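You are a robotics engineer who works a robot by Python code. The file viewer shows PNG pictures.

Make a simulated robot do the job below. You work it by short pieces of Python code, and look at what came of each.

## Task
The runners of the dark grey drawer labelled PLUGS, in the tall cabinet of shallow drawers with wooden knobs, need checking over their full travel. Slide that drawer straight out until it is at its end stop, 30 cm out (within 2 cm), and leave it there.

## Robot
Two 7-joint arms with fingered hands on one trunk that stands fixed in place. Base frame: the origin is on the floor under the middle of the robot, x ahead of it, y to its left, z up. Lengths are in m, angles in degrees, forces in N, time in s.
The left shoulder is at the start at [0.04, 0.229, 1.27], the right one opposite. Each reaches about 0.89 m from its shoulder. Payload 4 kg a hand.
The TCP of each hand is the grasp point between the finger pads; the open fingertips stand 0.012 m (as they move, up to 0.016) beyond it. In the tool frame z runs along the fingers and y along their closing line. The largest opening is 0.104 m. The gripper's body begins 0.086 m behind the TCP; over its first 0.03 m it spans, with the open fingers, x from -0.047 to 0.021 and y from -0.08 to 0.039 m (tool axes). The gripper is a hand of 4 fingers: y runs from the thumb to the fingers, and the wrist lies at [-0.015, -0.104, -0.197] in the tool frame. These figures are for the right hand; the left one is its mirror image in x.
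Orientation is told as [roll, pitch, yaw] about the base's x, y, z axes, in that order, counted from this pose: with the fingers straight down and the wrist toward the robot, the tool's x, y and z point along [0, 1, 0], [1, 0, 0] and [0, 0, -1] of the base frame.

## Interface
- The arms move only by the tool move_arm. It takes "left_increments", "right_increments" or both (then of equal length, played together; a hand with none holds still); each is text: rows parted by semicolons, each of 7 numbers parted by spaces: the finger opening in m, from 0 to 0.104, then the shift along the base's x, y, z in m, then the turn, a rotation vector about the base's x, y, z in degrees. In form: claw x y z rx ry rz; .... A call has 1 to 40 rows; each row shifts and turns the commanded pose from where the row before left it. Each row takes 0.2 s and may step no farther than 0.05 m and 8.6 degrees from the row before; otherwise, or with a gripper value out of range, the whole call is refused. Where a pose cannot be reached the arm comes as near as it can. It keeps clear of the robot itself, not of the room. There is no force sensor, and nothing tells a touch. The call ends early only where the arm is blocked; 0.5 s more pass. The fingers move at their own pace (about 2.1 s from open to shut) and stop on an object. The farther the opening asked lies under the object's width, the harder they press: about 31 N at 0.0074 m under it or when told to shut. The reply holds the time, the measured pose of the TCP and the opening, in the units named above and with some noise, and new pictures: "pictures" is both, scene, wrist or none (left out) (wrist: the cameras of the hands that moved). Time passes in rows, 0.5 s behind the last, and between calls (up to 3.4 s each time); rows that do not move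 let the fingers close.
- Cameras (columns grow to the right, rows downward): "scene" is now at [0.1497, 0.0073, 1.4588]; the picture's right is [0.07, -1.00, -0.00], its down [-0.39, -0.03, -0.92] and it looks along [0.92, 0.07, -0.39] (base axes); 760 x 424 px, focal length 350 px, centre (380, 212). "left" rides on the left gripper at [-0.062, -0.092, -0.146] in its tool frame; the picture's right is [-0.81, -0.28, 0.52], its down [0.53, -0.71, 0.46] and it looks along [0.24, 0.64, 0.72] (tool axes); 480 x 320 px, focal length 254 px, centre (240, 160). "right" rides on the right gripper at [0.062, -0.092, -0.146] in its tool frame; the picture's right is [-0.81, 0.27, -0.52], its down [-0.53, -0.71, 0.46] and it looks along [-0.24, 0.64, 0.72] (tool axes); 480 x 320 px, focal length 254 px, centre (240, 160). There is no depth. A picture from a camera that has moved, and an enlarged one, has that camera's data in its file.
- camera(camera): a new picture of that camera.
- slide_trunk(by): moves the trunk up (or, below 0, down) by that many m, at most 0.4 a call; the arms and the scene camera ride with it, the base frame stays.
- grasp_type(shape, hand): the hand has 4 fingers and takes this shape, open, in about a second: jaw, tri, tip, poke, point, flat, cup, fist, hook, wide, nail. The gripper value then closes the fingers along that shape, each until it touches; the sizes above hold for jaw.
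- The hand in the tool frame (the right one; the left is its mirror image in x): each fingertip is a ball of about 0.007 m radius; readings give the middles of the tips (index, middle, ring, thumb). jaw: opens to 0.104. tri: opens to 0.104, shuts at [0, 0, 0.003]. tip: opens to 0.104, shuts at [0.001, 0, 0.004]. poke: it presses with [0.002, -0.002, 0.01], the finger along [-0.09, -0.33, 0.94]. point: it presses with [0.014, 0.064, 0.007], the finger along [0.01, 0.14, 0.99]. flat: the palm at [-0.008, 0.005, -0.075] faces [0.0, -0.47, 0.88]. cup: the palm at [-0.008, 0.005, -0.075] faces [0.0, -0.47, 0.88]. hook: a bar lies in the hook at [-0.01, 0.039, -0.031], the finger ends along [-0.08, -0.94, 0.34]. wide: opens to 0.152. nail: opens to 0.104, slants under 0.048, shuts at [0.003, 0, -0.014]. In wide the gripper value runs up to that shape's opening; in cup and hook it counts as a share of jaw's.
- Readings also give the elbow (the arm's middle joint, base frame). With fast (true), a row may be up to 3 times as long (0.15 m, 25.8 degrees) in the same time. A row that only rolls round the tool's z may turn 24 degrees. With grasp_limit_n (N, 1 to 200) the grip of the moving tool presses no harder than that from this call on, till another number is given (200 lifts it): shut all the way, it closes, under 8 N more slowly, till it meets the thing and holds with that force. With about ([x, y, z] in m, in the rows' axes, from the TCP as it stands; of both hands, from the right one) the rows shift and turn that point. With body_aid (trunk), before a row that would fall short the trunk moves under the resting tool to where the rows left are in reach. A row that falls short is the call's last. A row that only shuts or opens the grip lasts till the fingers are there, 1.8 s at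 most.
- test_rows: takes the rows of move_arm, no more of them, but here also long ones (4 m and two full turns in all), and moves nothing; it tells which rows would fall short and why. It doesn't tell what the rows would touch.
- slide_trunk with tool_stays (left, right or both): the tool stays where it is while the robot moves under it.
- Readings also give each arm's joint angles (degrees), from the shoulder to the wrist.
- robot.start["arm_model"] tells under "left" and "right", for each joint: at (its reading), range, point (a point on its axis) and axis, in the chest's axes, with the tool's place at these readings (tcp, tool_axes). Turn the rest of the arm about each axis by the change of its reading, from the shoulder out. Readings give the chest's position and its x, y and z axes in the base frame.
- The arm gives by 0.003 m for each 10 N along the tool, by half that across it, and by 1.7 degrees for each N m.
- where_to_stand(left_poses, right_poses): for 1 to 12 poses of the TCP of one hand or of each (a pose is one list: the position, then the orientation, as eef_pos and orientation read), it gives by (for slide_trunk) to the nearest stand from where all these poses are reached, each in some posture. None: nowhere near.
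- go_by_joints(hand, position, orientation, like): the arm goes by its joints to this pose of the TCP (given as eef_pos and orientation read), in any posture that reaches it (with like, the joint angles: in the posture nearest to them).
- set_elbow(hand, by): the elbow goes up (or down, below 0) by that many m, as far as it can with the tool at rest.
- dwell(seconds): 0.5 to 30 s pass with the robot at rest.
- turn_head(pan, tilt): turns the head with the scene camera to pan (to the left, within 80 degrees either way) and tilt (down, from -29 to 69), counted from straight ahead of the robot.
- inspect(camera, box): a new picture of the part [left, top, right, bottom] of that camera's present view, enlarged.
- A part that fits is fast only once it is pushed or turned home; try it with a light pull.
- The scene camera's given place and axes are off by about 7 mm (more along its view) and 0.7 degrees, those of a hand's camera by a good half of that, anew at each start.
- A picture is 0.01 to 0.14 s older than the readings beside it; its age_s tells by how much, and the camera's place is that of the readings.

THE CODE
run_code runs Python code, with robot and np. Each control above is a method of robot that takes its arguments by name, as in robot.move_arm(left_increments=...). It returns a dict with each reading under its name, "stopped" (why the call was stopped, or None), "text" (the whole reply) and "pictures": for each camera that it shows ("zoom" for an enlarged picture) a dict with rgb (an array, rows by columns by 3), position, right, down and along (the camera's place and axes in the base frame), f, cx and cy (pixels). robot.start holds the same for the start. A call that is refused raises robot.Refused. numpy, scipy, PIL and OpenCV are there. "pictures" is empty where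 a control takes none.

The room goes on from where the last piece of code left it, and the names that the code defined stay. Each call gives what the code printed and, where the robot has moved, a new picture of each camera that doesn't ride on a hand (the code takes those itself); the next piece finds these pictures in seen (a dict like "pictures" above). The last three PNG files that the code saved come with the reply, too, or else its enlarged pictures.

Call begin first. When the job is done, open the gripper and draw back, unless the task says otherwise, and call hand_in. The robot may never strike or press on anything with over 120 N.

Request:
begin()

```text
The code runs in /workdir/runs/start0.
time: 0.0
left_eef_pos: [0.4537, 0.246, 1.3514]
left_orientation: [0.1, 0.0, -0.1]
left_grip_width: 0.1038
left_shape: jaw
left_fingertips: [[-0.0056, 0.0576, 0.0028], [0.0118, 0.0592, 0.0041], [0.028, 0.0598, -0.0003], [0.0005, -0.0592, 0.0014]]
left_joint angles: [-9.7, 130.6, 43.8, 115.3, 110.1, -69.7, 51.3]
left_elbow: [0.1014, 0.4772, 1.5046]
right_eef_pos: [0.5441, -0.1327, 1.4305]
right_orientation: [-0.1, 0.0, 0.0]
right_grip_width: 0.1036
right_shape: jaw
right_fingertips: [[0.0056, 0.0578, 0.0027], [-0.0103, 0.0588, 0.0041], [-0.0285, 0.0594, -0.0005], [0.0002, -0.0593, 0.0022]]
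right_joint angles: [149.0, 28.3, -113.7, 84.0, -69.8, 79.6, -130.1]
right_elbow: [0.2137, -0.3704, 1.5363]
trunk travel left (down, up): [-0.475, 0.032]
chest position: [0.0167, -0.0003, 1.2687]
chest axes: [[0.9999, 0.0, -0.0134], [0.0, 1.0, 0.0], [0.0134, 0.0, 0.9999]]
head pan, tilt: [4.1, 22.3]
at 0 s; pictures: scene
```

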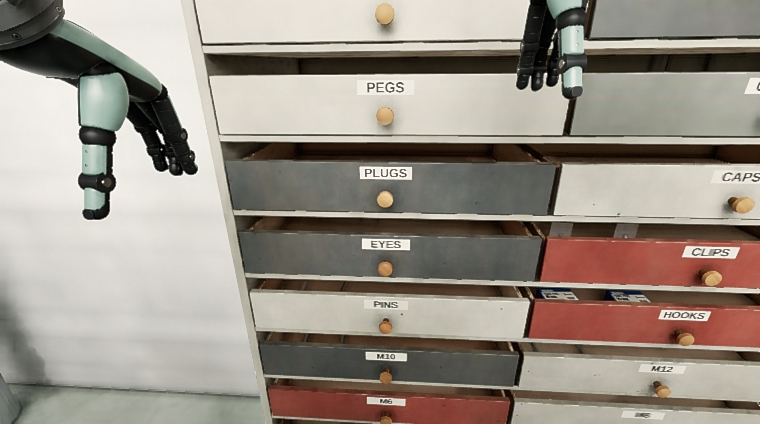

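```python
import numpy as np, json
from PIL import Image
print(robot.start.keys())
print(json.dumps(robot.start["arm_model"], default=str)[:3000])
P={}
for c in ["scene","left","right"]:
    r=robot.camera(camera=c)
    p=r["pictures"][c]; P[c]=p
    print(c,{k:v for k,v in p.items() if k!="rgb"})
    if c!="scene": Image.fromarray(p["rgb"]).resize((960,640)).save(f"{c}.png")
r=robot.inspect(camera="scene",box=[300,130,480,250])
Image.fromarray(r["pictures"]["zoom"]["rgb"]).save("zoom.png")
print({k:v for k,v in r["pictures"]["zoom"].items() if k!="rgb"}, r["pictures"]["zoom"]["rgb"].shape)
```

```text
dict_keys(['stopped', 'text', 'time', 'left_eef_pos', 'left_orientation', 'left_grip_width', 'left_shape', 'left_fingertips', 'left_joint angles', 'left_elbow', 'right_eef_pos', 'right_orientation', 'right_grip_width', 'right_shape', 'right_fingertips', 'right_joint angles', 'right_elbow', 'trunk travel left (down, up)', 'chest position', 'chest axes', 'head pan, tilt', 'pictures', 'arm_model'])
{"left": {"at": [-9.67, 130.63, 43.81, 115.32, 110.08, -69.71, 51.28], "range": [[-66.0, 170.0], [-23.0, 147.0], [-147.0, 147.0], [2.0, 144.0], [-164.0, 164.0], [-115.0, 115.0], [-172.0, 172.0]], "point": [[0.0229, 0.1579, 0.0007], [0.0229, 0.2289, 0.0007], [0.0333, 0.3073, 0.0672], [0.0818, 0.4766, 0.2347], [0.163, 0.4178, 0.2671], [0.3078, 0.2607, 0.2872], [0.3421, 0.2608, 0.2441]], "axis": [[0.0, -1.0, 0.0], [0.988, 0.0, -0.1546], [-0.1007, -0.759, -0.6433], [0.5993, 0.4699, -0.6481], [-0.6748, 0.732, -0.0933], [-0.6102, -0.6246, -0.4874], [-0.6233, -0.0013, 0.782]], "slides": [false, false, false, false, false, false, false], "tcp": [0.4175, 0.246, 0.0928], "tool_axes": [[0.0001, 1.0, 0.0017], [0.9996, -0.0001, 0.0272], [0.0272, 0.0017, -0.9996]]}, "right": {"at": [149.01, 28.31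, -113.65, 84.0, -69.83, 79.57, -130.09], "range": [[-66.0, 170.0], [-23.0, 147.0], [-147.0, 147.0], [2.0, 144.0], [-164.0, 164.0], [-115.0, 115.0], [-172.0, 172.0]], "point": [[0.0229, -0.1579, 0.0007], [0.0229, -0.2289, 0.0007], [0.0687, -0.2779, 0.0793], [0.1928, -0.3678, 0.2681], [0.2658, -0.3087, 0.316], [0.3963, -0.1473, 0.37], [0.4306, -0.1474, 0.327]], "axis": [[0.0, -1.0, 0.0], [0.8641, 0.0, -0.5033], [0.443, -0.4743, 0.7608], [-0.6958, 0.3532, 0.6254], [0.6085, 0.7525, 0.2521], [-0.5981, 0.6436, -0.4776], [0.6231, -0.0013, -0.7821]], "slides": [false, false, false, false, false, false, false], "tcp": [0.5061, -0.1326, 0.1757], "tool_axes": [[0.0004, 1.0, -0.0014], [0.9996, -0.0004, 0.0269], [0.0269, -0.0014, -0.9996]]}}
scene {'position': array([0.1497, 0.0073, 1.4588]), 'right': array([ 0.072 , -0.9974, -0.001 ]), 'down': array([-0.3905, -0.0273, -0.9202]), 'along': array([ 0.9178,  0.0667, -0.3914]), 'f': 349.6, 'cx': 380.0, 'cy': 212.0, 'age_s': 0.035}
left {'position': array([0.3631, 0.1838, 1.4955]), 'right': array([-0.2758, -0.8093, -0.5186]), 'down': array([-0.7131,  0.5341, -0.4541]), 'along': array([ 0.6445,  0.2446, -0.7244]), 'f': 253.9, 'cx': 240.0, 'cy': 160.0, 'age_s': 0.042}
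right {'position': array([ 0.4532, -0.0706,  1.5772]), 'right': array([ 0.2752, -0.8093,  0.519 ]), 'down': array([-0.7137, -0.5337, -0.4536]), 'along': array([ 0.6441, -0.2455, -0.7245]), 'f': 253.9, 'cx': 240.0, 'cy': 160.0, 'age_s': 0.026}
{'position': array([0.1497, 0.0073, 1.4588]), 'right': array([ 0.072 , -0.9974, -0.001 ]), 'down': array([-0.3905, -0.0273, -0.9202]), 'along': array([ 0.9178,  0.0667, -0.3914]), 'f': 1235.1, 'cx': 344.7, 'cy': 289.7, 'age_s': 0.035} (424, 760, 3)
at 0 s; pictures: left.png, right.png, zoom.png
```

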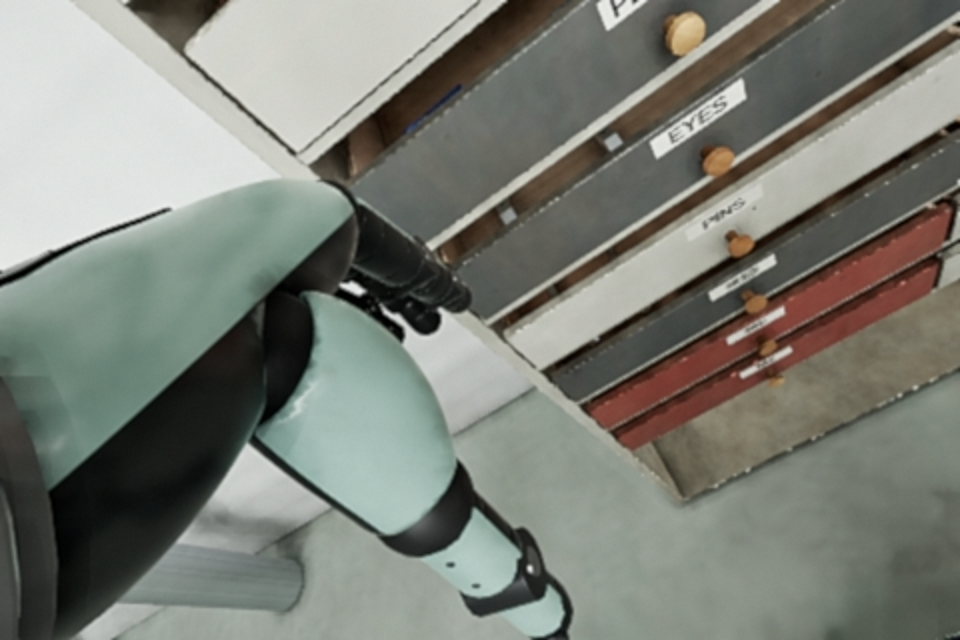

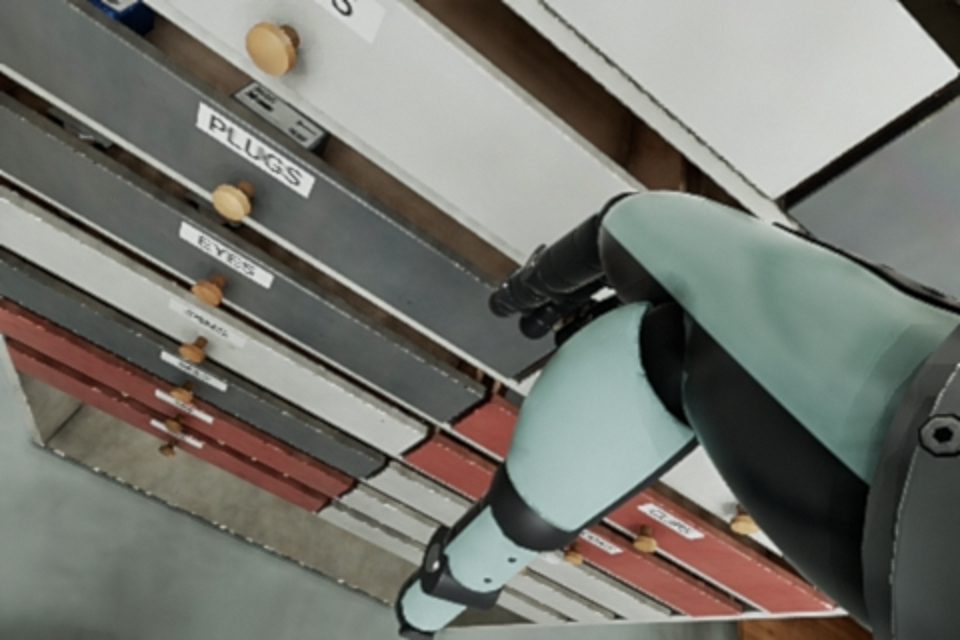

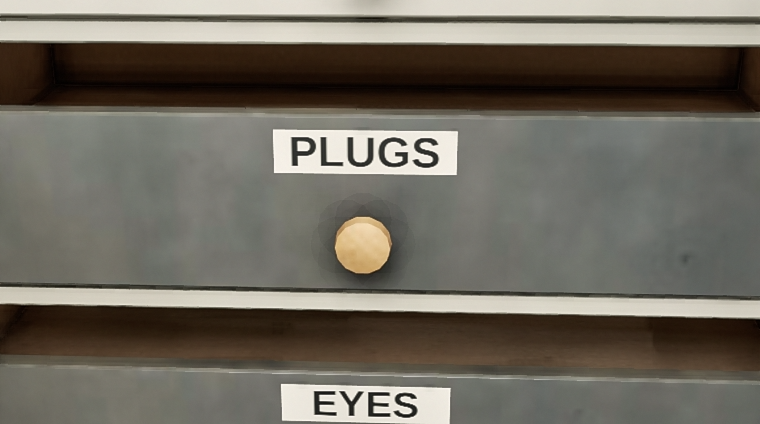

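```python
def ray(p,u,v):
    d=p["along"]+p["right"]*(u-p["cx"])/p["f"]+p["down"]*(v-p["cy"])/p["f"]
    return np.array(p["position"]),d/np.linalg.norm(d)
def tri(rs):
    A=np.zeros((3,3));b=np.zeros(3)
    for o,d in rs:
        M=np.eye(3)-np.outer(d,d);A+=M;b+=M@o
    x=np.linalg.solve(A,b)
    return x,[round(float(np.linalg.norm(np.cross(x-o,d))),4) for o,d in rs]
def proj(p,x):
    d=np.array(x)-p["position"]; z=d@p["along"]
    return np.array([p["cx"]+p["f"]*(d@p["right"])/z,p["cy"]+p["f"]*(d@p["down"])/z])
Z=r["pictures"]["zoom"]
print("knob",tri([ray(Z,362,247),ray(P["left"],686/2,35/2),ray(P["right"],230/2,203/2)]))
print("eyes knob",tri([ray(P["scene"],385,269),ray(P["left"],718/2,161/2),ray(P["right"],206/2,292/2)]))
print("pins knob",tri([ray(P["scene"],385,327),ray(P["left"],741/2,245/2),ray(P["right"],191/2,353/2)]))
print("pegs knob",tri([ray(P["scene"],385,116),ray(P["right"],269/2,49/2)]))
print("caps knob",tri([ray(P["scene"],743,205),ray(P["right"],743/2,525/2)]))
print("clips knob",tri([ray(P["scene"],712,278),ray(P["right"],644/2,545/2)]))
print("lab TL",tri([ray(Z,273,129),ray(P["right"],200/2,101/2)]))
print("lab BL",tri([ray(Z,274,173),ray(P["right"],196/2,127/2),ray(P["left"],606/2,30/2)]))
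print("lab TR",tri([ray(Z,458,131),ray(P["right"],315/2,177/2)]))
print("lab BR",tri([ray(Z,457,175),ray(P["right"],307/2,197/2)]))
print("front BL",tri([ray(P["scene"],233,209),ray(P["left"],432/2,245/2)]))
print("front BR",tri([ray(P["scene"],549,215),ray(P["right"],518/2,378/2)]))
r=robot.inspect(camera="right",box=[80,70,160,130]); Image.fromarray(r["pictures"]["zoom"]["rgb"]).save("z1.png"); ZR=r["pictures"]["zoom"]
r=robot.inspect(camera="left",box=[300,0,380,60]); Image.fromarray(r["pictures"]["zoom"]["rgb"]).save("z2.png"); ZL=r["pictures"]["zoom"]
print(ZR["rgb"].shape,ZR["f"],ZL["f"])
```

```text
knob (array([0.71447916, 0.03844687, 1.23940499]), [0.002, 0.0009, 0.0026])
eyes knob (array([0.71553012, 0.03848767, 1.10001037]), [0.0007, 0.0014, 0.0021])
pins knob (array([0.71386422, 0.03765199, 0.961601  ]), [0.0015, 0.0017, 0.0029])
pegs knob (array([0.70997946, 0.03766131, 1.3817151 ]), [0.0027, 0.0027])
caps knob (array([ 0.71082567, -0.53136678,  1.24722853]), [0.0041, 0.0041])
clips knob (array([ 0.70920148, -0.53203682,  1.11087443]), [0.0032, 0.0032])
lab TL (array([0.73336736, 0.08255937, 1.29313751]), [0.0026, 0.0026])
lab BL (array([0.73481419, 0.08343405, 1.26961604]), [0.0024, 0.0042, 0.0019])
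lab TR (array([ 0.73275195, -0.00700876,  1.29475023]), [0.0017, 0.0017])
lab BR (array([ 0.73221616, -0.00741396,  1.27262146]), [0.0018, 0.0018])
front BL (array([0.68759599, 0.29245021, 1.2334383 ]), [0.0085, 0.0085])
front BR (array([ 0.74518301, -0.25390062,  1.20804271]), [0.0004, 0.0004])
(320, 480, 3) 1354.3 1354.3
at 0 s; pictures: z1.png, z2.png
```

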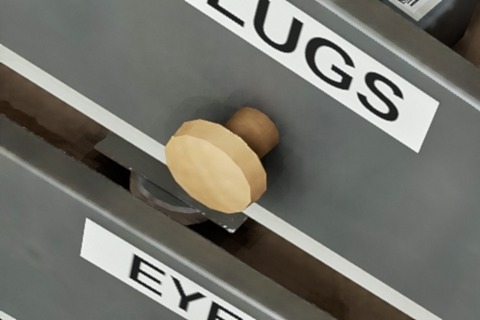

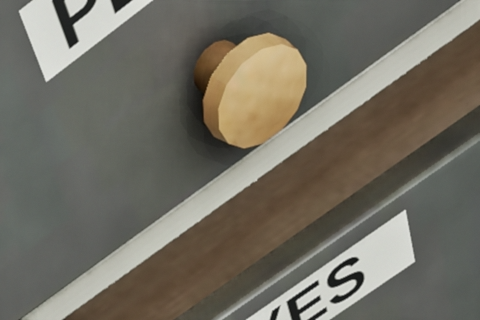

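```python
from scipy.spatial.transform import Rotation as Rot
R0=np.array([[0,1,0],[1,0,0],[0,0,-1]],float).T
def o2R(o): return Rot.from_euler("xyz",o,degrees=True).as_matrix()@R0
def R2o(R):
    import warnings
    with warnings.catch_warnings():
        warnings.simplefilter("ignore")
        return Rot.from_matrix(R@R0.T).as_euler("xyz",degrees=True)
def RR(ax,a): return Rot.from_euler(ax,a,degrees=True).as_matrix()
Ra=o2R([0,-90,0])
print("face",tri([ray(Z,362,248),ray(ZL,261,97),ray(ZR,208,175)]))
print("stem base",tri([ray(ZL,220,68),ray(ZR,254,131)]))
for h in ["right","left"]:
  for roll in [-90,-60,-30,0,30,60,90]:
    R=RR("x",roll)@Ra
    o=list(R2o(R))
    poses=[[x,0.038,1.24]+o for x in [0.72,0.57,0.42,0.37]]
    try:
        r=robot.where_to_stand(**{h+"_poses":poses})
        print(h,roll,np.round(R[:,1],2),r["text"][:200].replace("\n"," | "))
    except Exception as e: print(h,roll,e)
```

```text
face (array([0.71150975, 0.0383261 , 1.23964593]), [0.0023, 0.0012, 0.003])
stem base (array([0.73650684, 0.03725478, 1.23648647]), [0.0014, 0.0014])
right -90 [0. 1. 0.] by: -0.2
right -60 [0.   0.87 0.5 ] by: -0.3
right -30 [0.   0.5  0.87] by: 0.0
right 0 [0. 0. 1.] by: 0.0
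right 30 [ 0.   -0.5   0.87] by: 0.0
right 60 [ 0.   -0.87  0.5 ] by: 0.0
right 90 [ 0. -1.  0.] by: None
left -90 [0. 1. 0.] by: -0.3
left -60 [0.   0.87 0.5 ] by: 0.0
left -30 [0.   0.5  0.87] by: 0.0
left 0 [0. 0. 1.] by: -0.3
left 30 [ 0.   -0.5   0.87] by: -0.4
left 60 [ 0.   -0.87  0.5 ] by: -0.3
left 90 [ 0. -1.  0.] by: -0.3
at 0 s; pictures: scene
```

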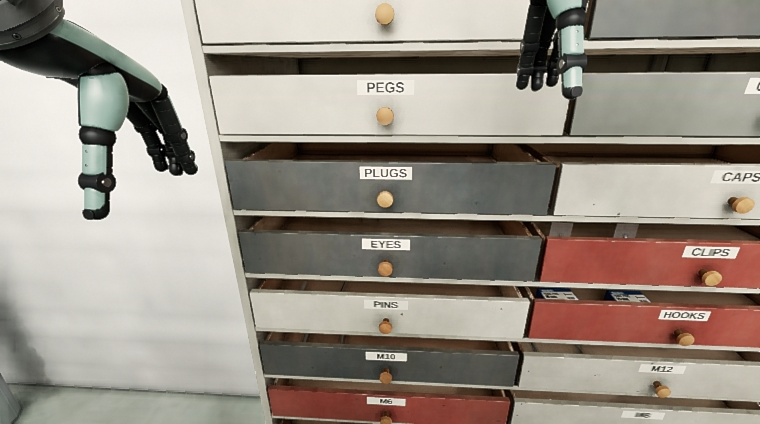

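```python
from scipy.optimize import least_squares
AM=robot.start["arm_model"]
CP=np.array(robot.start["chest position"]); CA=np.array(robot.start["chest axes"]).T
def fk(h,q,cp=CP,ca=CA):
    m=AM[h]; R=np.eye(3); t=np.zeros(3); pts=[]
    for i in range(7):
        a=np.array(m["axis"][i]);a=a/np.linalg.norm(a);p=np.array(m["point"][i])
        pts.append(R@p+t)
        Ri=Rot.from_rotvec(a*np.radians(q[i]-m["at"][i])).as_matrix()
        t=t+R@(p-Ri@p); R=R@Ri
    tcp=R@np.array(m["tcp"])+t; Rt=R@np.array(m["tool_axes"]).T
    return cp+ca@tcp, ca@Rt, np.array([cp+ca@p for p in pts])
x,R,pts=fk("right",robot.start["right_joint angles"]);print(x,R.round(3),pts.round(3))
def ik(h,p,R,q0,cp=CP,w=0.0):
    lo,hi=np.array(AM[h]["range"]).T
    def f(q):
        x,Rq,_=fk(h,q,cp)
        return np.r_[(x-p)*100,Rot.from_matrix(Rq@R.T).as_rotvec()*30,(q-q0)*1e-3]
    s=least_squares(f,np.clip(q0,lo+1e-3,hi-1e-3),bounds=(lo,hi),max_nfev=80)
    return s.x,np.linalg.norm(s.fun[:6])
rng=np.random.default_rng(0)
lo,hi=np.array(AM["right"]["range"]).T
for roll in [-60,-30,0,30]:
    R=RR("x",roll)@Ra
    print("roll",roll)
    sols=[]
    for k in range(14):
        q,e=ik("right",np.array([0.40,0.038,1.24]),R,rng.uniform(lo,hi))
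        if e<0.05:
            q2=q.copy();emax=0
            for xx in [0.48,0.56,0.64,0.72]:
                q2,e2=ik("right",np.array([xx,0.038,1.24]),R,q2);emax=max(emax,e2)
            print("  ",q.round(0),fk("right",q)[2][3].round(2),"marg",np.minimum(q-lo,hi-q).min().round(0),"->",q2.round(0),round(emax,2))
```

```text
[ 0.52511399 -0.1331024   1.43718282] [[ 0.001  1.     0.012]
 [ 1.    -0.001 -0.002]
 [-0.002  0.012 -1.   ]] [[ 0.04  -0.158  1.269]
 [ 0.04  -0.229  1.269]
 [ 0.086 -0.278  1.347]
 [ 0.213 -0.368  1.534]
 [ 0.287 -0.309  1.581]
 [ 0.418 -0.148  1.633]
 [ 0.452 -0.148  1.59 ]]
roll -60
roll -30
   [   6.    2.  -54.  140.  118.   36. -172.] [ 0.1  -0.22  0.93] marg 0.0 -> [  40.   -5.  -30.   83.   96.   13. -122.] 0.0
   [-14. -16. -43. 140. 159.  15. 135.] [-0.02 -0.11  0.95] marg 4.0 -> [ 36. -15. -16.  83. 164.  -0. 157.] 0.0
   [-21. -23. -41. 140.  16. -14. -85.] [-0.05 -0.08  0.97] marg 0.0 -> [ 36. -15. -16.  83.  21.   0. -60.] 0.0
   [  88.   12. -115.  140.  -49. -115.   56.] [ 0.38 -0.27  1.25] marg 0.0 -> [  91.   15. -111.   83.  -44.  -69.   97.] 0.0
   [  38.   17.  -77.  140.  115.   70. -152.] [ 0.25 -0.3   1.01] marg 4.0 -> [  59.   13.  -63.   83.  112.   39. -106.] 0.0
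   [  20.   11.  -63.  140.  115.   52. -161.] [ 0.17 -0.27  0.95] marg 4.0 -> [  47.    5.  -44.   83.  103.   25. -115.] 0.0
   [   6.    2.  -54.  140.  118.   36. -172.] [ 0.1  -0.22  0.93] marg 0.0 -> [  40.   -5.  -30.   83.   96.   13. -122.] 0.0
   [  82.   14. -110.  140.  -53. -109.   51.] [ 0.38 -0.29  1.21] marg 4.0 -> [  87.   16. -105.   83.  -48.  -65.   94.] 0.0
   [ -21.  -23.  -41.  140. -164.   14.   94.] [-0.05 -0.08  0.97] marg 0.0 -> [  36.  -15.  -16.   83. -155.   -0.  117.] 0.43
roll 0
   [ -18.  -21.  -47.  131. -131.  -16.   83.] [-0.04 -0.09  0.96] marg 2.0 -> [  38.  -15.  -25.   75. -116.  -29.  105.] 0.0
   [ -13.  -16.  -49.  131. -116.  -23.   70.] [-0.01 -0.11  0.95] marg 7.0 -> [  39.  -13.  -27.   75. -113.  -30.  103.] 0.0
   [  13.    1.  -63.  131.   87.   55. -123.] [ 0.13 -0.21  0.94] marg 13.0 -> [ 47.  -2. -46.  75.  90.  45. -81.] 0.0
   [ 47.  11. -87. 131. -80. -93.  60.] [ 0.29 -0.26  1.03] marg 13.0 -> [ 64.   7. -74.  75. -67. -66. 104.] 0.0
   [  -7.  -11.  -52.  131.   73.   30. -116.] [ 0.02 -0.14  0.94] marg 12.0 -> [ 41. -10. -32.  75.  74.  34. -79.] 0.0
   [  33.    9.  -77.  131.   95.   79. -122.] [ 0.24 -0.25  0.98] marg 13.0 -> [ 57.   5. -63.  75. 104.  58. -79.] 0.0
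   [  20.    5.  -68.  131.   90.   63. -123.] [ 0.17 -0.23  0.95] marg 13.0 -> [ 50.   0. -51.  75.  95.  50. -81.] 0.0
   [ -10.  -13.  -50.  131. -110.  -27.   66.] [ 0.   -0.13  0.94] marg 10.0 -> [  40.  -12.  -30.   75. -109.  -33.  102.] 0.0
   [   3.   -4.  -57.  131.   82.   43. -121.] [ 0.07 -0.18  0.93] marg 13.0 -> [ 44.  -6. -39.  75.  83.  40. -81.] 0.0
roll 30
   [ 31.  -1. -76. 123.  86.  92. -99.] [ 0.22 -0.19  0.98] marg 21.0 -> [ 56.  -6. -57.  66. 104.  72. -59.] 0.0
   [ -3. -16. -57. 123.  63.  53. -88.] [ 0.04 -0.11  0.95] marg 7.0 -> [ 43. -20. -28.  66.  73.  51. -58.] 0.0
   [-13. -23. -53. 123.  51.  42. -79.] [-0.01 -0.07  0.97] marg 0.0 -> [ 42. -21. -26.  66.  70.  49. -57.] 0.0
   [ 23.  -3. -71. 123. -98. -83.  82.] [ 0.18 -0.18  0.96] marg 20.0 -> [ 52.  -8. -51.  66. -82. -67. 120.] 0.0
   [  52.    2.  -90.  123.  -83. -115.   82.] [ 0.31 -0.21  1.06] marg 0.0 -> [ 65.  -1. -73.  66. -61. -82. 125.] 0.0
   [ 28.  -2. -74. 123. -95. -88.  82.] [ 0.21 -0.19  0.97] marg 21.0 -> [ 54.  -7. -54.  66. -79. -70. 121.] 0.0
   [-13. -23. -53. 123.  51.  42. -79.] [-0.01 -0.07  0.97] marg 0.0 -> [ 42. -21. -26.  66.  70.  49. -57.] 0.0
   [  52.    2.  -90.  123.  -83. -115.   82.] [ 0.31 -0.21  1.06] marg 0.0 -> [ 65.  -1. -73.  66. -61. -82. 125.] 0.0
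at 0 s; pictures: none, as the robot has not moved
```

```python
ims=[]
for pan,tilt in [(55,25),(-50,25),(0,62),(0,-10)]:
    r=robot.turn_head(pan=pan,tilt=tilt); ims.append(r["pictures"]["scene"]["rgb"])
Image.fromarray(np.vstack([np.hstack(ims[:2]),np.hstack(ims[2:])])).save("around.png")
r=robot.turn_head(pan=0,tilt=25); print(r["text"])
```

```text
time: 8.6
left_eef_pos: [0.4538, 0.2456, 1.3502]
left_orientation: [0.1, 0.0, -0.1]
left_grip_width: 0.1038
left_shape: jaw
left_fingertips: [[-0.0056, 0.0576, 0.0028], [0.0118, 0.0592, 0.0041], [0.028, 0.0598, -0.0003], [0.0005, -0.0592, 0.0014]]
left_joint angles: [-9.7, 130.6, 43.7, 115.4, 110.0, -69.6, 51.3]
left_elbow: [0.1014, 0.4772, 1.5046]
right_eef_pos: [0.544, -0.1322, 1.4309]
right_orientation: [-0.1, 0.0, 0.0]
right_grip_width: 0.1036
right_shape: jaw
right_fingertips: [[0.0056, 0.0578, 0.0027], [-0.0103, 0.0588, 0.0041], [-0.0285, 0.0594, -0.0005], [0.0002, -0.0593, 0.0022]]
right_joint angles: [149.0, 28.3, -113.7, 84.1, -69.9, 79.5, -130.1]
right_elbow: [0.2137, -0.3674, 1.5339]
trunk travel left (down, up): [-0.475, 0.032]
chest position: [0.0166, -0.0003, 1.2687]
chest axes: [[0.9999, 0.0, -0.0134], [0.0, 1.0, 0.0], [0.0134, 0.0, 0.9999]]
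head pan, tilt: [0.0, 25.0]
at 9 s; pictures: scene, around.png
```

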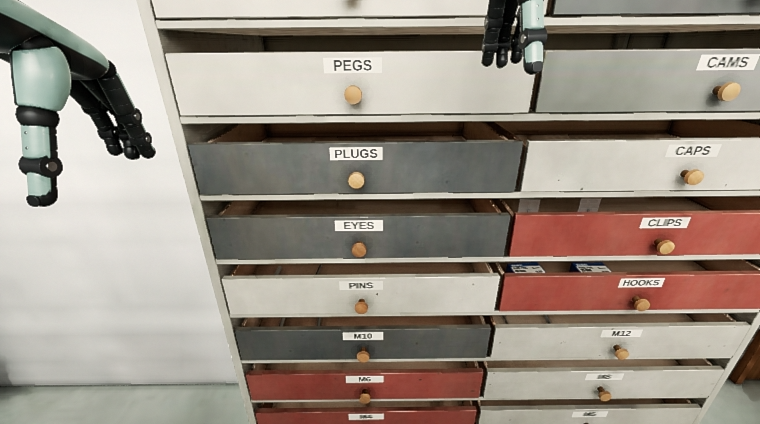

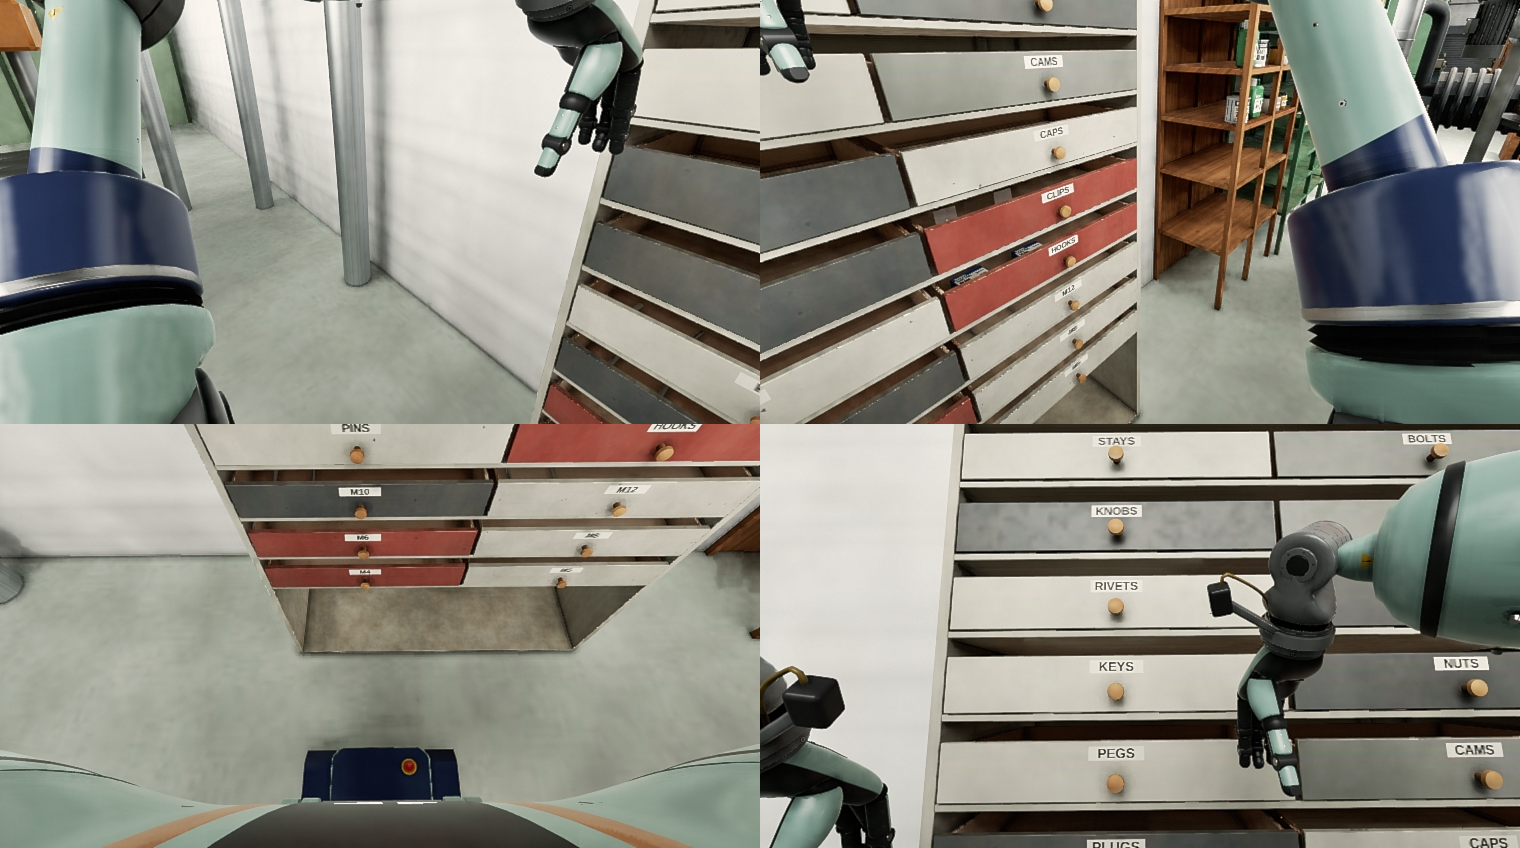

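```python
S=r
def pose(h,s=None):
    s=s or S
    return np.array(s[h+"_eef_pos"]),o2R(s[h+"_orientation"])
def rows_to(p0,Rs,p1,R1,g,step=0.03,astep=6,n=None):
    rv=Rot.from_matrix(R1@Rs.T).as_rotvec(degrees=True); d=np.array(p1)-p0
    n=n or int(max(1,np.ceil(np.linalg.norm(d)/step),np.ceil(np.linalg.norm(rv)/astep)))
    return [[g,*(d/n),*(rv/n)] for _ in range(n)]
def fmt(rows): return "; ".join(" ".join(f"{v:.5f}" for v in row) for row in rows)
def handcam(h,p,R):
    s=1 if h=="right" else -1
    return dict(position=p+R@np.array([0.062*s,-0.092,-0.146]),right=R@np.array([-0.81,0.27*s,-0.52*s]),down=R@np.array([-0.53*s,-0.71,0.46]),along=R@np.array([-0.24*s,0.64,0.72]),f=254,cx=240,cy=160)
K=np.array([0.7115,0.038,1.2395])
pl,Rl=pose("left")
for tgt,o in [([0.62,0.50,1.25],[0,-25,-65]),([0.62,0.50,1.25],[0,-30,-55]),([0.58,0.50,1.27],[0,-25,-55])]:
    R1=o2R(o); c=handcam("left",np.array(tgt),R1)
    print(tgt,o,c["position"].round(2),proj(c,K).round(0),proj(c,K-[0.3,0,0]).round(0))
    rows=rows_to(pl,Rl,[0.47,0.50,1.35],Rl,0.104)+rows_to(np.array([0.47,0.50,1.35]),Rl,tgt,R1,0.104)
    print(len(rows),robot.test_rows(left_increments=fmt(rows))["text"])
```

```text
[0.62, 0.5, 1.25] [0, -25, -65] [0.5  0.61 1.34] [279.  59.] [446. -45.]
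21 left hand would fall short: row 20, 21 (row 20: joint 1, 5 at its end (1 is at the shoulder); short by 0.008 m and 3.0 degrees; no clear posture reaches the last pose from here; it does with the tool turned by [27.0, -8.0, 9.0] degrees about the base axes; with body_aid the robot looks for a place from which the rows are in reach)
left fingertips at the last pose, as now bent (base frame): [[0.636, 0.45, 1.273], [0.652, 0.456, 1.273], [0.667, 0.464, 1.277], [0.596, 0.549, 1.225]]
[0.62, 0.5, 1.25] [0, -30, -55] [0.48 0.59 1.33] [322.  53.] [537. -73.]
20 left hand would fall short: row 20 (row 20: joint 1, 5 at its end (1 is at the shoulder); short by 0.011 m and 4.0 degrees; another posture of the arm reaches the last pose; with body_aid the robot looks for a place from which the rows are in reach)
left fingertips at the last pose, as now bent (base frame): [[0.643, 0.455, 1.278], [0.657, 0.464, 1.277], [0.671, 0.475, 1.281], [0.589, 0.542, 1.22]]
[0.58, 0.5, 1.27] [0, -25, -55] [0.45 0.58 1.36] [302.  54.] [490. -50.]
19 every row is in reach
left fingertips at the last pose, as now bent (base frame): [[0.604, 0.453, 1.293], [0.619, 0.462, 1.293], [0.632, 0.473, 1.297], [0.548, 0.544, 1.244]]
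at 9 s; pictures: scene
```

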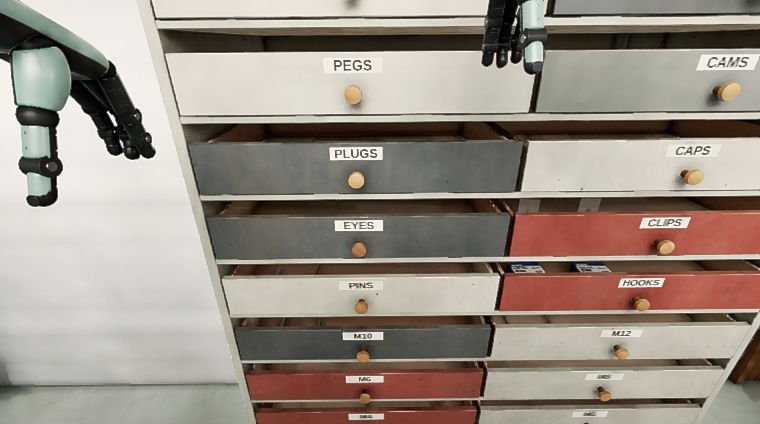

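```python
best=None
for tgt,o in [([0.60,0.50,1.32],[0,-45,-58]),([0.60,0.50,1.32],[0,-35,-55]),([0.58,0.50,1.30],[0,-35,-55]),([0.58,0.50,1.27],[0,-25,-55])]:
    R1=o2R(o); c=handcam("left",np.array(tgt),R1)
    rows=rows_to(pl,Rl,[0.47,0.50,1.35],Rl,0.104)+rows_to(np.array([0.47,0.50,1.35]),Rl,tgt,R1,0.104)
    t=robot.test_rows(left_increments=fmt(rows))["text"]
    print(tgt,o,c["position"].round(2),proj(c,K).round(0),proj(c,K-[0.3,0,0]).round(0),t[:80])
    if best is None and "every row" in t: best=rows
S=robot.move_arm(left_increments=fmt(best),pictures="wrist"); print(S["text"])
Image.fromarray(S["pictures"]["left"]["rgb"]).resize((960,640)).save("left.png")
```

```text
[0.6, 0.5, 1.32] [0, -45, -58] [0.46 0.61 1.36] [348. 135.] [534.  46.] left hand would fall short: row 21, 22 (row 21: joint 1, 5 at its end (1 is at t
[0.6, 0.5, 1.32] [0, -35, -55] [0.46 0.59 1.39] [339. 100.] [537.   7.] every row is in reach
left fingertips at the last pose, as now bent (base frame)
[0.58, 0.5, 1.3] [0, -35, -55] [0.44 0.59 1.37] [327.  96.] [511.   4.] every row is in reach
left fingertips at the last pose, as now bent (base frame)
[0.58, 0.5, 1.27] [0, -25, -55] [0.45 0.58 1.36] [302.  54.] [490. -50.] every row is in reach
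left fingertips at the last pose, as now bent (base frame)
time: 13.8
left_eef_pos: [0.5971, 0.5012, 1.321]
left_orientation: [-0.4, -34.6, -54.8]
left_grip_width: 0.1036
left_shape: jaw
left_fingertips: [[-0.0056, 0.0576, 0.0028], [0.0118, 0.0592, 0.0041], [0.028, 0.0598, -0.0003], [0.0005, -0.0592, 0.0014]]
left_joint angles: [-61.9, 119.0, 71.0, 37.9, 163.7, -85.1, -73.8]
left_elbow: [0.2136, 0.5182, 1.3497]
right_eef_pos: [0.5442, -0.1322, 1.4308]
right_orientation: [-0.1, 0.1, 0.0]
right_grip_width: 0.1036
right_shape: jaw
right_fingertips: [[0.0056, 0.0578, 0.0027], [-0.0103, 0.0588, 0.0041], [-0.0285, 0.0594, -0.0005], [0.0002, -0.0593, 0.0022]]
right_joint angles: [149.0, 28.3, -113.7, 84.1, -69.8, 79.6, -130.1]
right_elbow: [0.2137, -0.3674, 1.5339]
left joints allow a turn about the tool's z of: [0.0, -180.0]
trunk travel left (down, up): [-0.475, 0.032]
chest position: [0.0168, -0.0002, 1.2687]
chest axes: [[0.9999, 0.0, -0.0136], [0.0, 1.0, -0.0001], [0.0136, 0.0001, 0.9999]]
head pan, tilt: [0.0, 25.0]
at 14 s; pictures: scene, left.png
```

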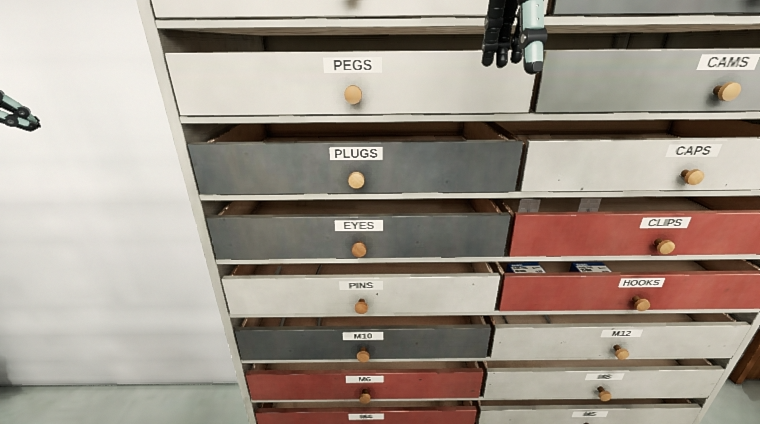

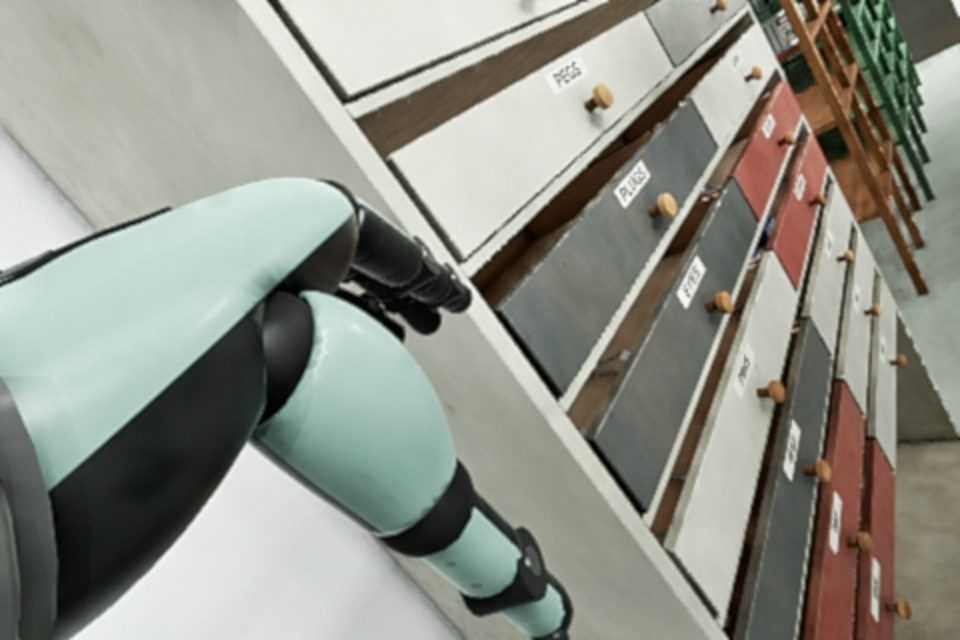

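```python
LV0=S["pictures"]["left"]
r=robot.inspect(camera="left",box=[290,70,380,130]); ZL0=r["pictures"]["zoom"]; Image.fromarray(ZL0["rgb"]).resize((960,640)).save("zl.png")
pr,Rr=pose("right")
RG=RR("x",10)@Ra
print(R2o(RG))
q0=np.array(S["right_joint angles"])
mid=np.array([0.42,-0.25,1.36])
print(robot.test_rows(right_increments=fmt(rows_to(pr,Rr,mid,Rr,0.104)))["text"])
# direct Cartesian way
rows=rows_to(pr,Rr,mid,Rr,0.104)+rows_to(mid,Rr,[0.50,-0.15,1.24],RG,0.104)
print(robot.test_rows(right_increments=fmt(rows))["text"])
qm,e=ik("right",mid-[0.019,0,-0.007],Rr,q0);print(qm.round(0),e)
for seed in [[30,5,-70,120,92,70,-110],[40,8,-80,120,-85,-80,75]]:
    qg,e=ik("right",np.array([0.48,-0.15,1.245]),RG,np.array(seed,float));print("goal",qg.round(0),e)
    for s in np.linspace(0,1,9):
        x,R,pts=fk("right",qm+(qg-qm)*s);print("   ",x.round(2),pts[3].round(2),pts[5].round(2))
```

```text
[ 90. -80. -90.]
every row is in reach
right fingertips at the last pose, as now bent (base frame): [[0.477, -0.245, 1.358], [0.478, -0.262, 1.357], [0.478, -0.279, 1.361], [0.36, -0.25, 1.359]]
right hand would fall short: row 14, 15, 16, 17, 18, 19, 20, 21, 22, 23 (row 14: joint 4 at its end (1 is at the shoulder); short by 0.01 m and 5.0 degrees; another posture of the arm reaches the last pose; with body_aid the robot looks for a place from which the rows are in reach)
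right fingertips at the last pose, as now bent (base frame): [[0.501, -0.156, 1.299], [0.502, -0.172, 1.297], [0.498, -0.189, 1.294], [0.501, -0.141, 1.183]]
[ 160.   58. -116.  118.  -74.   85. -125.] 0.00015128947852143635
goal [ 25.  37. -50. 139. 108.  68. -95.] 0.00017619938922332502
    [ 0.4  -0.25  1.37] [ 0.12 -0.51  1.46] [ 0.3  -0.26  1.56]
    [ 0.33 -0.16  1.29] [ 0.18 -0.5   1.44] [ 0.34 -0.23  1.51]
    [ 0.24 -0.11  1.28] [ 0.23 -0.49  1.4 ] [ 0.36 -0.2   1.44]
    [ 0.18 -0.08  1.33] [ 0.27 -0.47  1.35] [ 0.37 -0.18  1.38]
    [ 0.18 -0.08  1.4 ] [ 0.29 -0.46  1.28] [ 0.37 -0.16  1.32]
    [ 0.24 -0.1   1.45] [ 0.3  -0.45  1.21] [ 0.36 -0.15  1.27]
    [ 0.34 -0.13  1.44] [ 0.28 -0.44  1.14] [ 0.34 -0.14  1.22]
    [ 0.43 -0.15  1.37] [ 0.24 -0.43  1.07] [ 0.31 -0.14  1.18]
    [ 0.48 -0.15  1.24] [ 0.18 -0.42  1.02] [ 0.28 -0.15  1.14]
goal [ 38.  44. -64. 139. -70. -80.  89.] 0.0001706886112985366
    [ 0.4  -0.25  1.37] [ 0.12 -0.51  1.46] [ 0.3  -0.26  1.56]
    [ 0.43 -0.14  1.33] [ 0.17 -0.5   1.44] [ 0.34 -0.24  1.51]
    [ 0.43 -0.04  1.32] [ 0.22 -0.49  1.41] [ 0.36 -0.21  1.44]
    [0.43 0.02 1.33] [ 0.25 -0.48  1.36] [ 0.37 -0.19  1.38]
    [0.43 0.04 1.36] [ 0.28 -0.48  1.31] [ 0.37 -0.18  1.32]
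    [0.44 0.02 1.36] [ 0.29 -0.47  1.24] [ 0.36 -0.16  1.27]
    [ 0.46 -0.02  1.35] [ 0.28 -0.46  1.18] [ 0.34 -0.15  1.22]
    [ 0.48 -0.08  1.31] [ 0.26 -0.45  1.12] [ 0.31 -0.15  1.17]
    [ 0.48 -0.15  1.24] [ 0.21 -0.45  1.07] [ 0.28 -0.15  1.14]
at 14 s; pictures: scene, zl.png
```

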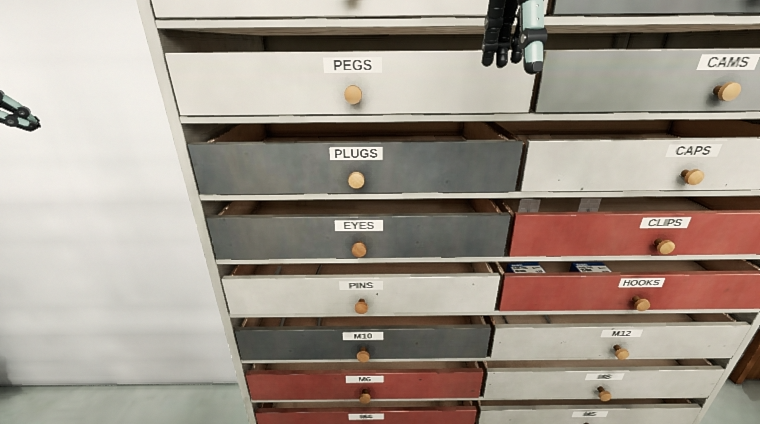

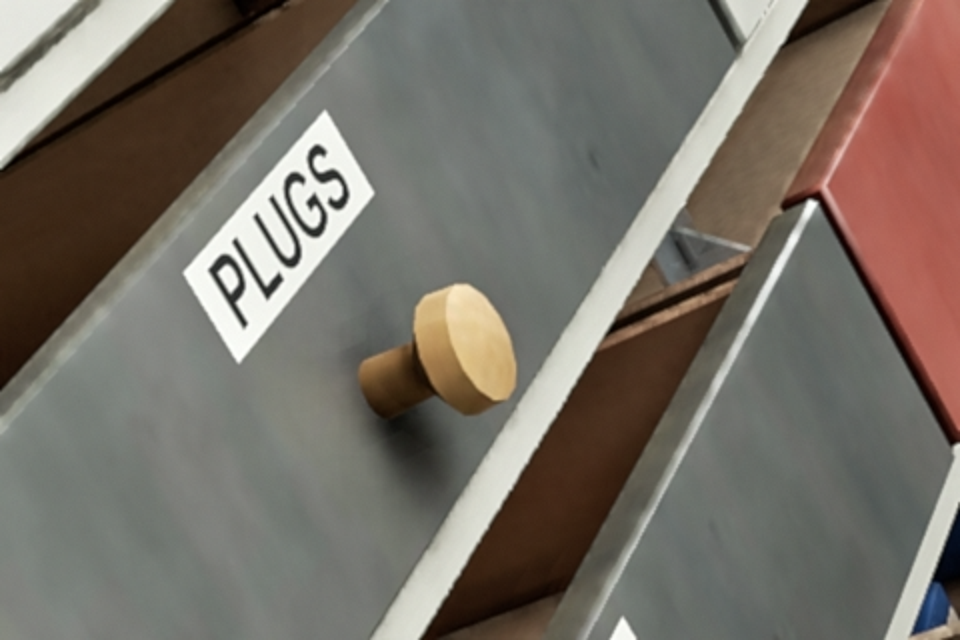

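```python
S=robot.move_arm(right_increments=fmt(rows_to(pr,Rr,[0.45,-0.22,1.36],Rr,0.104)),pictures="none"); print(S["stopped"],S["right_eef_pos"],S["right_joint angles"])
qg,e=ik("right",np.array([0.50,-0.08,1.247]),RG,np.array([38,20,-64,125,-80,-75,85.]));print(qg.round(0),e)
qm=np.array(S["right_joint angles"])
for s in np.linspace(0,1,9):
    x,R,pts=fk("right",qm+(qg-qm)*s);print("   ",x.round(2),pts[3].round(2),pts[5].round(2))
try:
    S=robot.go_by_joints(hand="right",position=[0.52,-0.08,1.24],orientation=[float(v) for v in R2o(RG)],like=[float(v) for v in qg]); print(S["text"])
except robot.Refused as e: print("refused",e)
```

```text
None [0.4485, -0.2206, 1.3604] [155.1, 52.5, -114.1, 114.8, -75.9, 81.8, -122.2]
[ 36.  27. -62. 131. -73. -75.  81.] 4.946087601235072e-05
    [ 0.43 -0.22  1.37] [ 0.15 -0.49  1.47] [ 0.32 -0.24  1.56]
    [ 0.46 -0.1   1.33] [ 0.2  -0.47  1.45] [ 0.36 -0.2   1.5 ]
    [0.45 0.   1.31] [ 0.26 -0.46  1.42] [ 0.38 -0.17  1.44]
    [0.43 0.07 1.32] [ 0.3  -0.44  1.36] [ 0.39 -0.14  1.38]
    [0.42 0.1  1.35] [ 0.32 -0.43  1.3 ] [ 0.39 -0.12  1.32]
    [0.43 0.09 1.37] [ 0.33 -0.41  1.23] [ 0.37 -0.1   1.26]
    [0.46 0.05 1.36] [ 0.32 -0.39  1.15] [ 0.35 -0.09  1.22]
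    [ 0.49 -0.01  1.32] [ 0.29 -0.38  1.08] [ 0.33 -0.08  1.18]
    [ 0.5  -0.08  1.25] [ 0.24 -0.36  1.02] [ 0.3  -0.08  1.14]
refused it found no way there; nothing moved
at 16 s; pictures: scene
```

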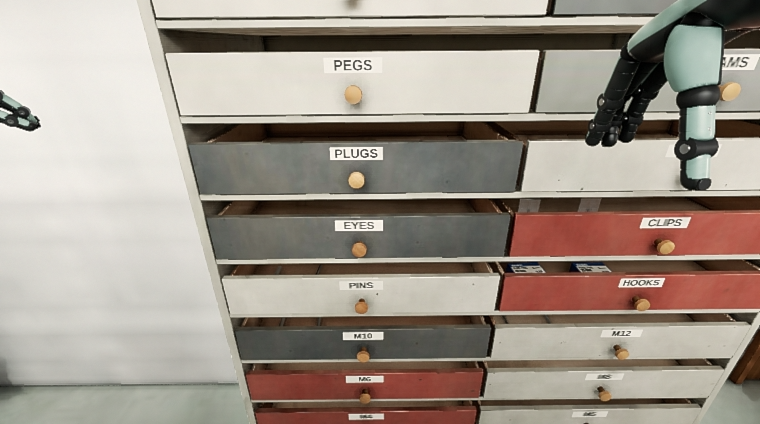

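```python
pr,Rr=pose("right")
def chain(p,R,wps,g,**k):
    rows=[]
    for p1,R1 in wps:
        rows+=rows_to(p,R,p1,R1,g,**k); p,R=np.array(p1,float),R1
    return rows
for name,wps in {
 "a":[([0.52,-0.02,1.30],Rr),([0.56,0.038,1.24],RG)],
 "b":[([0.56,0.038,1.24],RG)],
 "c":[([0.50,-0.1,1.15],Rr),([0.56,0.038,1.24],RG)],
 }.items():
    rows=chain(pr,Rr,wps+[([0.72,0.038,1.24],RG),([0.36,0.038,1.24],RG)],0.104,step=0.06,astep=10)
    print(name,len(rows),robot.test_rows(right_increments=fmt(rows))["text"][:400])
```

```text
a 23 right hand would fall short: row 14, 15, 16, 17, 18, 19, 20, 21, 22, 23 (row 14: joint 2, 3, 6 at its end (1 is at the shoulder); short by 0.007 m and 7.0 degrees; another posture of the arm reaches the last pose; with body_aid the robot looks for a place from which the rows are in reach)
right fingertips at the last pose, as now bent (base frame): [[0.363, 0.033, 1.298], [0.364, 0.016, 1.296], [0
b 19 right hand would fall short: row 10, 11, 12, 13, 14, 15, 16, 17, 18, 19 (row 10: joint 3, 6 at its end (1 is at the shoulder); short by 0.026 m and 8.0 degrees; another posture of the arm reaches the last pose; with body_aid the robot looks for a place from which the rows are in reach)
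right fingertips at the last pose, as now bent (base frame): [[0.363, 0.034, 1.299], [0.364, 0.017, 1.297], [0.36
c 24 right hand would fall short: row 15, 16, 17, 18, 19, 20, 21, 22, 23, 24 (row 15: joint 3, 6 at its end (1 is at the shoulder); short by 0.016 m and 10.0 degrees; another posture of the arm reaches the last pose; with body_aid the robot looks for a place from which the rows are in reach)
right fingertips at the last pose, as now bent (base frame): [[0.363, 0.033, 1.298], [0.364, 0.017, 1.296], [0.3
at 16 s; pictures: scene
```

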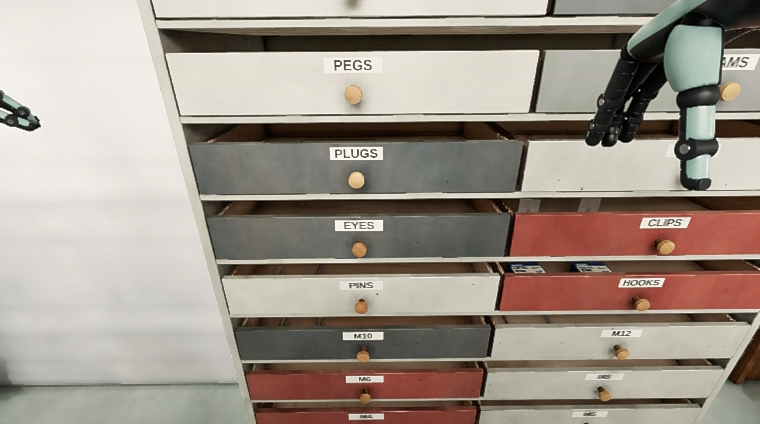

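```python
Rfix=Rot.from_rotvec([0,0.0135,0]).as_matrix()
def fkr(h,q):
    x,R,pts=fk(h,q); return Rfix@x,Rfix@R,pts@Rfix.T
print(fkr("right",qm)[0],S["right_eef_pos"])
qg,e=ik("right",np.array([0.50,-0.02,1.247]),RG,np.array([36,15,-64,125,-80,-75,85.]));print(qg.round(0),e)
qh=(qm+qg)/2
xh,Rh,_=fkr("right",qh);print(xh,qh)
try:
    S=robot.go_by_joints(hand="right",position=[float(v) for v in xh],orientation=[float(v) for v in R2o(Rh)],like=[float(v) for v in qh]); print(S["text"])
except robot.Refused as e: print("refused",e)
```

```text
[ 0.44892607 -0.22174472  1.35946647] [0.4485, -0.2206, 1.3604]
[ 37.  16. -64. 125. -77. -74.  77.] 3.305878069042186e-05
[0.43349947 0.13444511 1.33433091] [ 95.91028606  34.30697505 -89.05247566 119.69350157 -76.27409969
   3.65047615 -22.45340496]
time: 19.6
left_eef_pos: [0.597, 0.5012, 1.3212]
left_orientation: [-0.4, -34.6, -54.8]
left_grip_width: 0.1036
left_shape: jaw
left_fingertips: [[-0.0056, 0.0576, 0.0028], [0.0118, 0.0592, 0.0041], [0.028, 0.0598, -0.0003], [0.0005, -0.0592, 0.0014]]
left_joint angles: [-61.8, 119.0, 71.1, 37.8, 163.6, -85.2, -73.8]
left_elbow: [0.2136, 0.5182, 1.3497]
right_eef_pos: [0.434, 0.1347, 1.3342]
right_orientation: [155.8, 53.0, 66.7]
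right_grip_width: 0.1039
right_shape: jaw
right_fingertips: [[0.0056, 0.0578, 0.0027], [-0.0103, 0.0588, 0.0041], [-0.0285, 0.0594, -0.0005], [0.0002, -0.0593, 0.0022]]
right_joint angles: [99.8, 34.4, -93.4, 120.0, -14.1, 0.6, -83.0]
right_elbow: [0.3375, -0.3977, 1.3188]
trunk travel left (down, up): [-0.475, 0.032]
chest position: [0.0187, 0.0001, 1.2696]
chest axes: [[0.9999, 0.0, -0.0135], [0.0, 1.0, 0.0], [0.0135, 0.0, 0.9999]]
head pan, tilt: [0.0, 25.0]
at 20 s; pictures: scene
```

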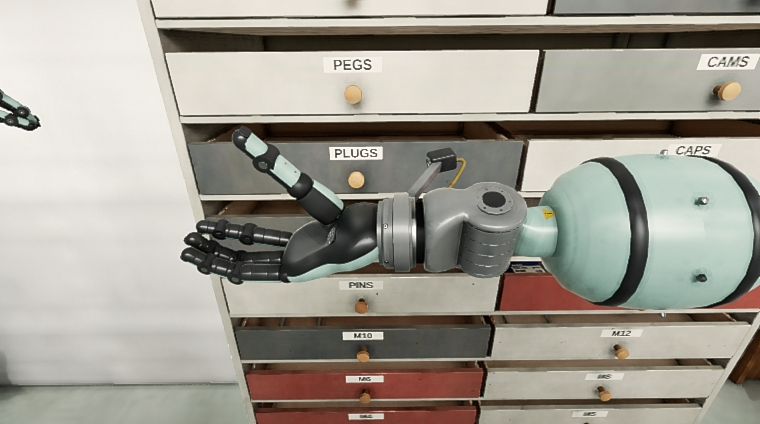

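```python
qm=np.array(S["right_joint angles"])
for s in np.linspace(0,1,7):
    x,R,pts=fkr("right",qm+(qg-qm)*s);print("   ",x.round(2),pts[3].round(2),pts[5].round(2))
try:
    S=robot.go_by_joints(hand="right",position=[0.52,-0.02,1.24],orientation=[float(v) for v in R2o(RG)],like=[float(v) for v in qg]); print(S["text"])
    pr,Rr=pose("right")
    rows=chain(pr,Rr,[([0.60,0.038,1.24],RG),([0.73,0.038,1.24],RG),([0.35,0.038,1.24],RG)],0.104,step=0.03,astep=10)
    print(len(rows),robot.test_rows(right_increments=fmt(rows))["text"][:600])
except robot.Refused as e: print("refused",e)
```

```text
[0.43 0.13 1.33] [ 0.35 -0.4   1.31] [ 0.41 -0.09  1.31]
    [0.46 0.14 1.32] [ 0.37 -0.38  1.26] [ 0.4  -0.07  1.27]
    [0.49 0.13 1.31] [ 0.37 -0.37  1.21] [ 0.39 -0.05  1.23]
    [0.51 0.11 1.3 ] [ 0.36 -0.35  1.15] [ 0.37 -0.04  1.21]
    [0.52 0.08 1.28] [ 0.34 -0.33  1.1 ] [ 0.35 -0.03  1.18]
    [0.52 0.03 1.26] [ 0.31 -0.32  1.05] [ 0.34 -0.02  1.16]
    [ 0.52 -0.02  1.24] [ 0.27 -0.3   1.  ] [ 0.32 -0.02  1.14]
refused it found no way there; nothing moved
at 20 s; pictures: scene
```

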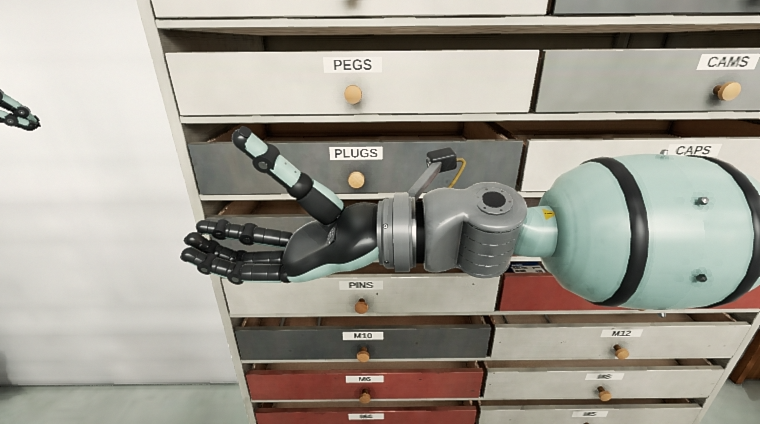

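```python
pr,Rr=pose("right")
for roll in [-30,-10,10,30]:
    Rg=RR("x",roll)@Ra
    rows=chain(pr,Rr,[([0.56,0.038,1.24],Rg)],0.104,step=0.05,astep=8)
    n1=len(rows)
    rows+=chain(np.array([0.56,0.038,1.24]),Rg,[([0.72,0.038,1.24],Rg),([0.36,0.038,1.24],Rg)],0.104,step=0.04,astep=10)
    print(roll,n1,len(rows),robot.test_rows(right_increments=fmt(rows))["text"].split("\n")[0][:500])
```

```text
-30 19 32 right hand would fall short: row 32 (row 32: joint 4 at its end (1 is at the shoulder); short by 0.005 m and 0.0 degrees; the last pose is in reach with the trunk moved by -0.25 m; with body_aid the robot looks for a place from which the rows are in reach)
-10 21 34 every row is in reach
10 22 35 every row is in reach
30 22 35 right hand would fall short: row 22, 24, 25, 26, 28, 29, 30, 31, 32, 33, 34, 35 (row 22: joint 2, 6 at its end (1 is at the shoulder); short by 0.008 m and 8.0 degrees; another posture of the arm reaches the last pose; with body_aid the robot looks for a place from which the rows are in reach)
at 20 s; pictures: scene
```

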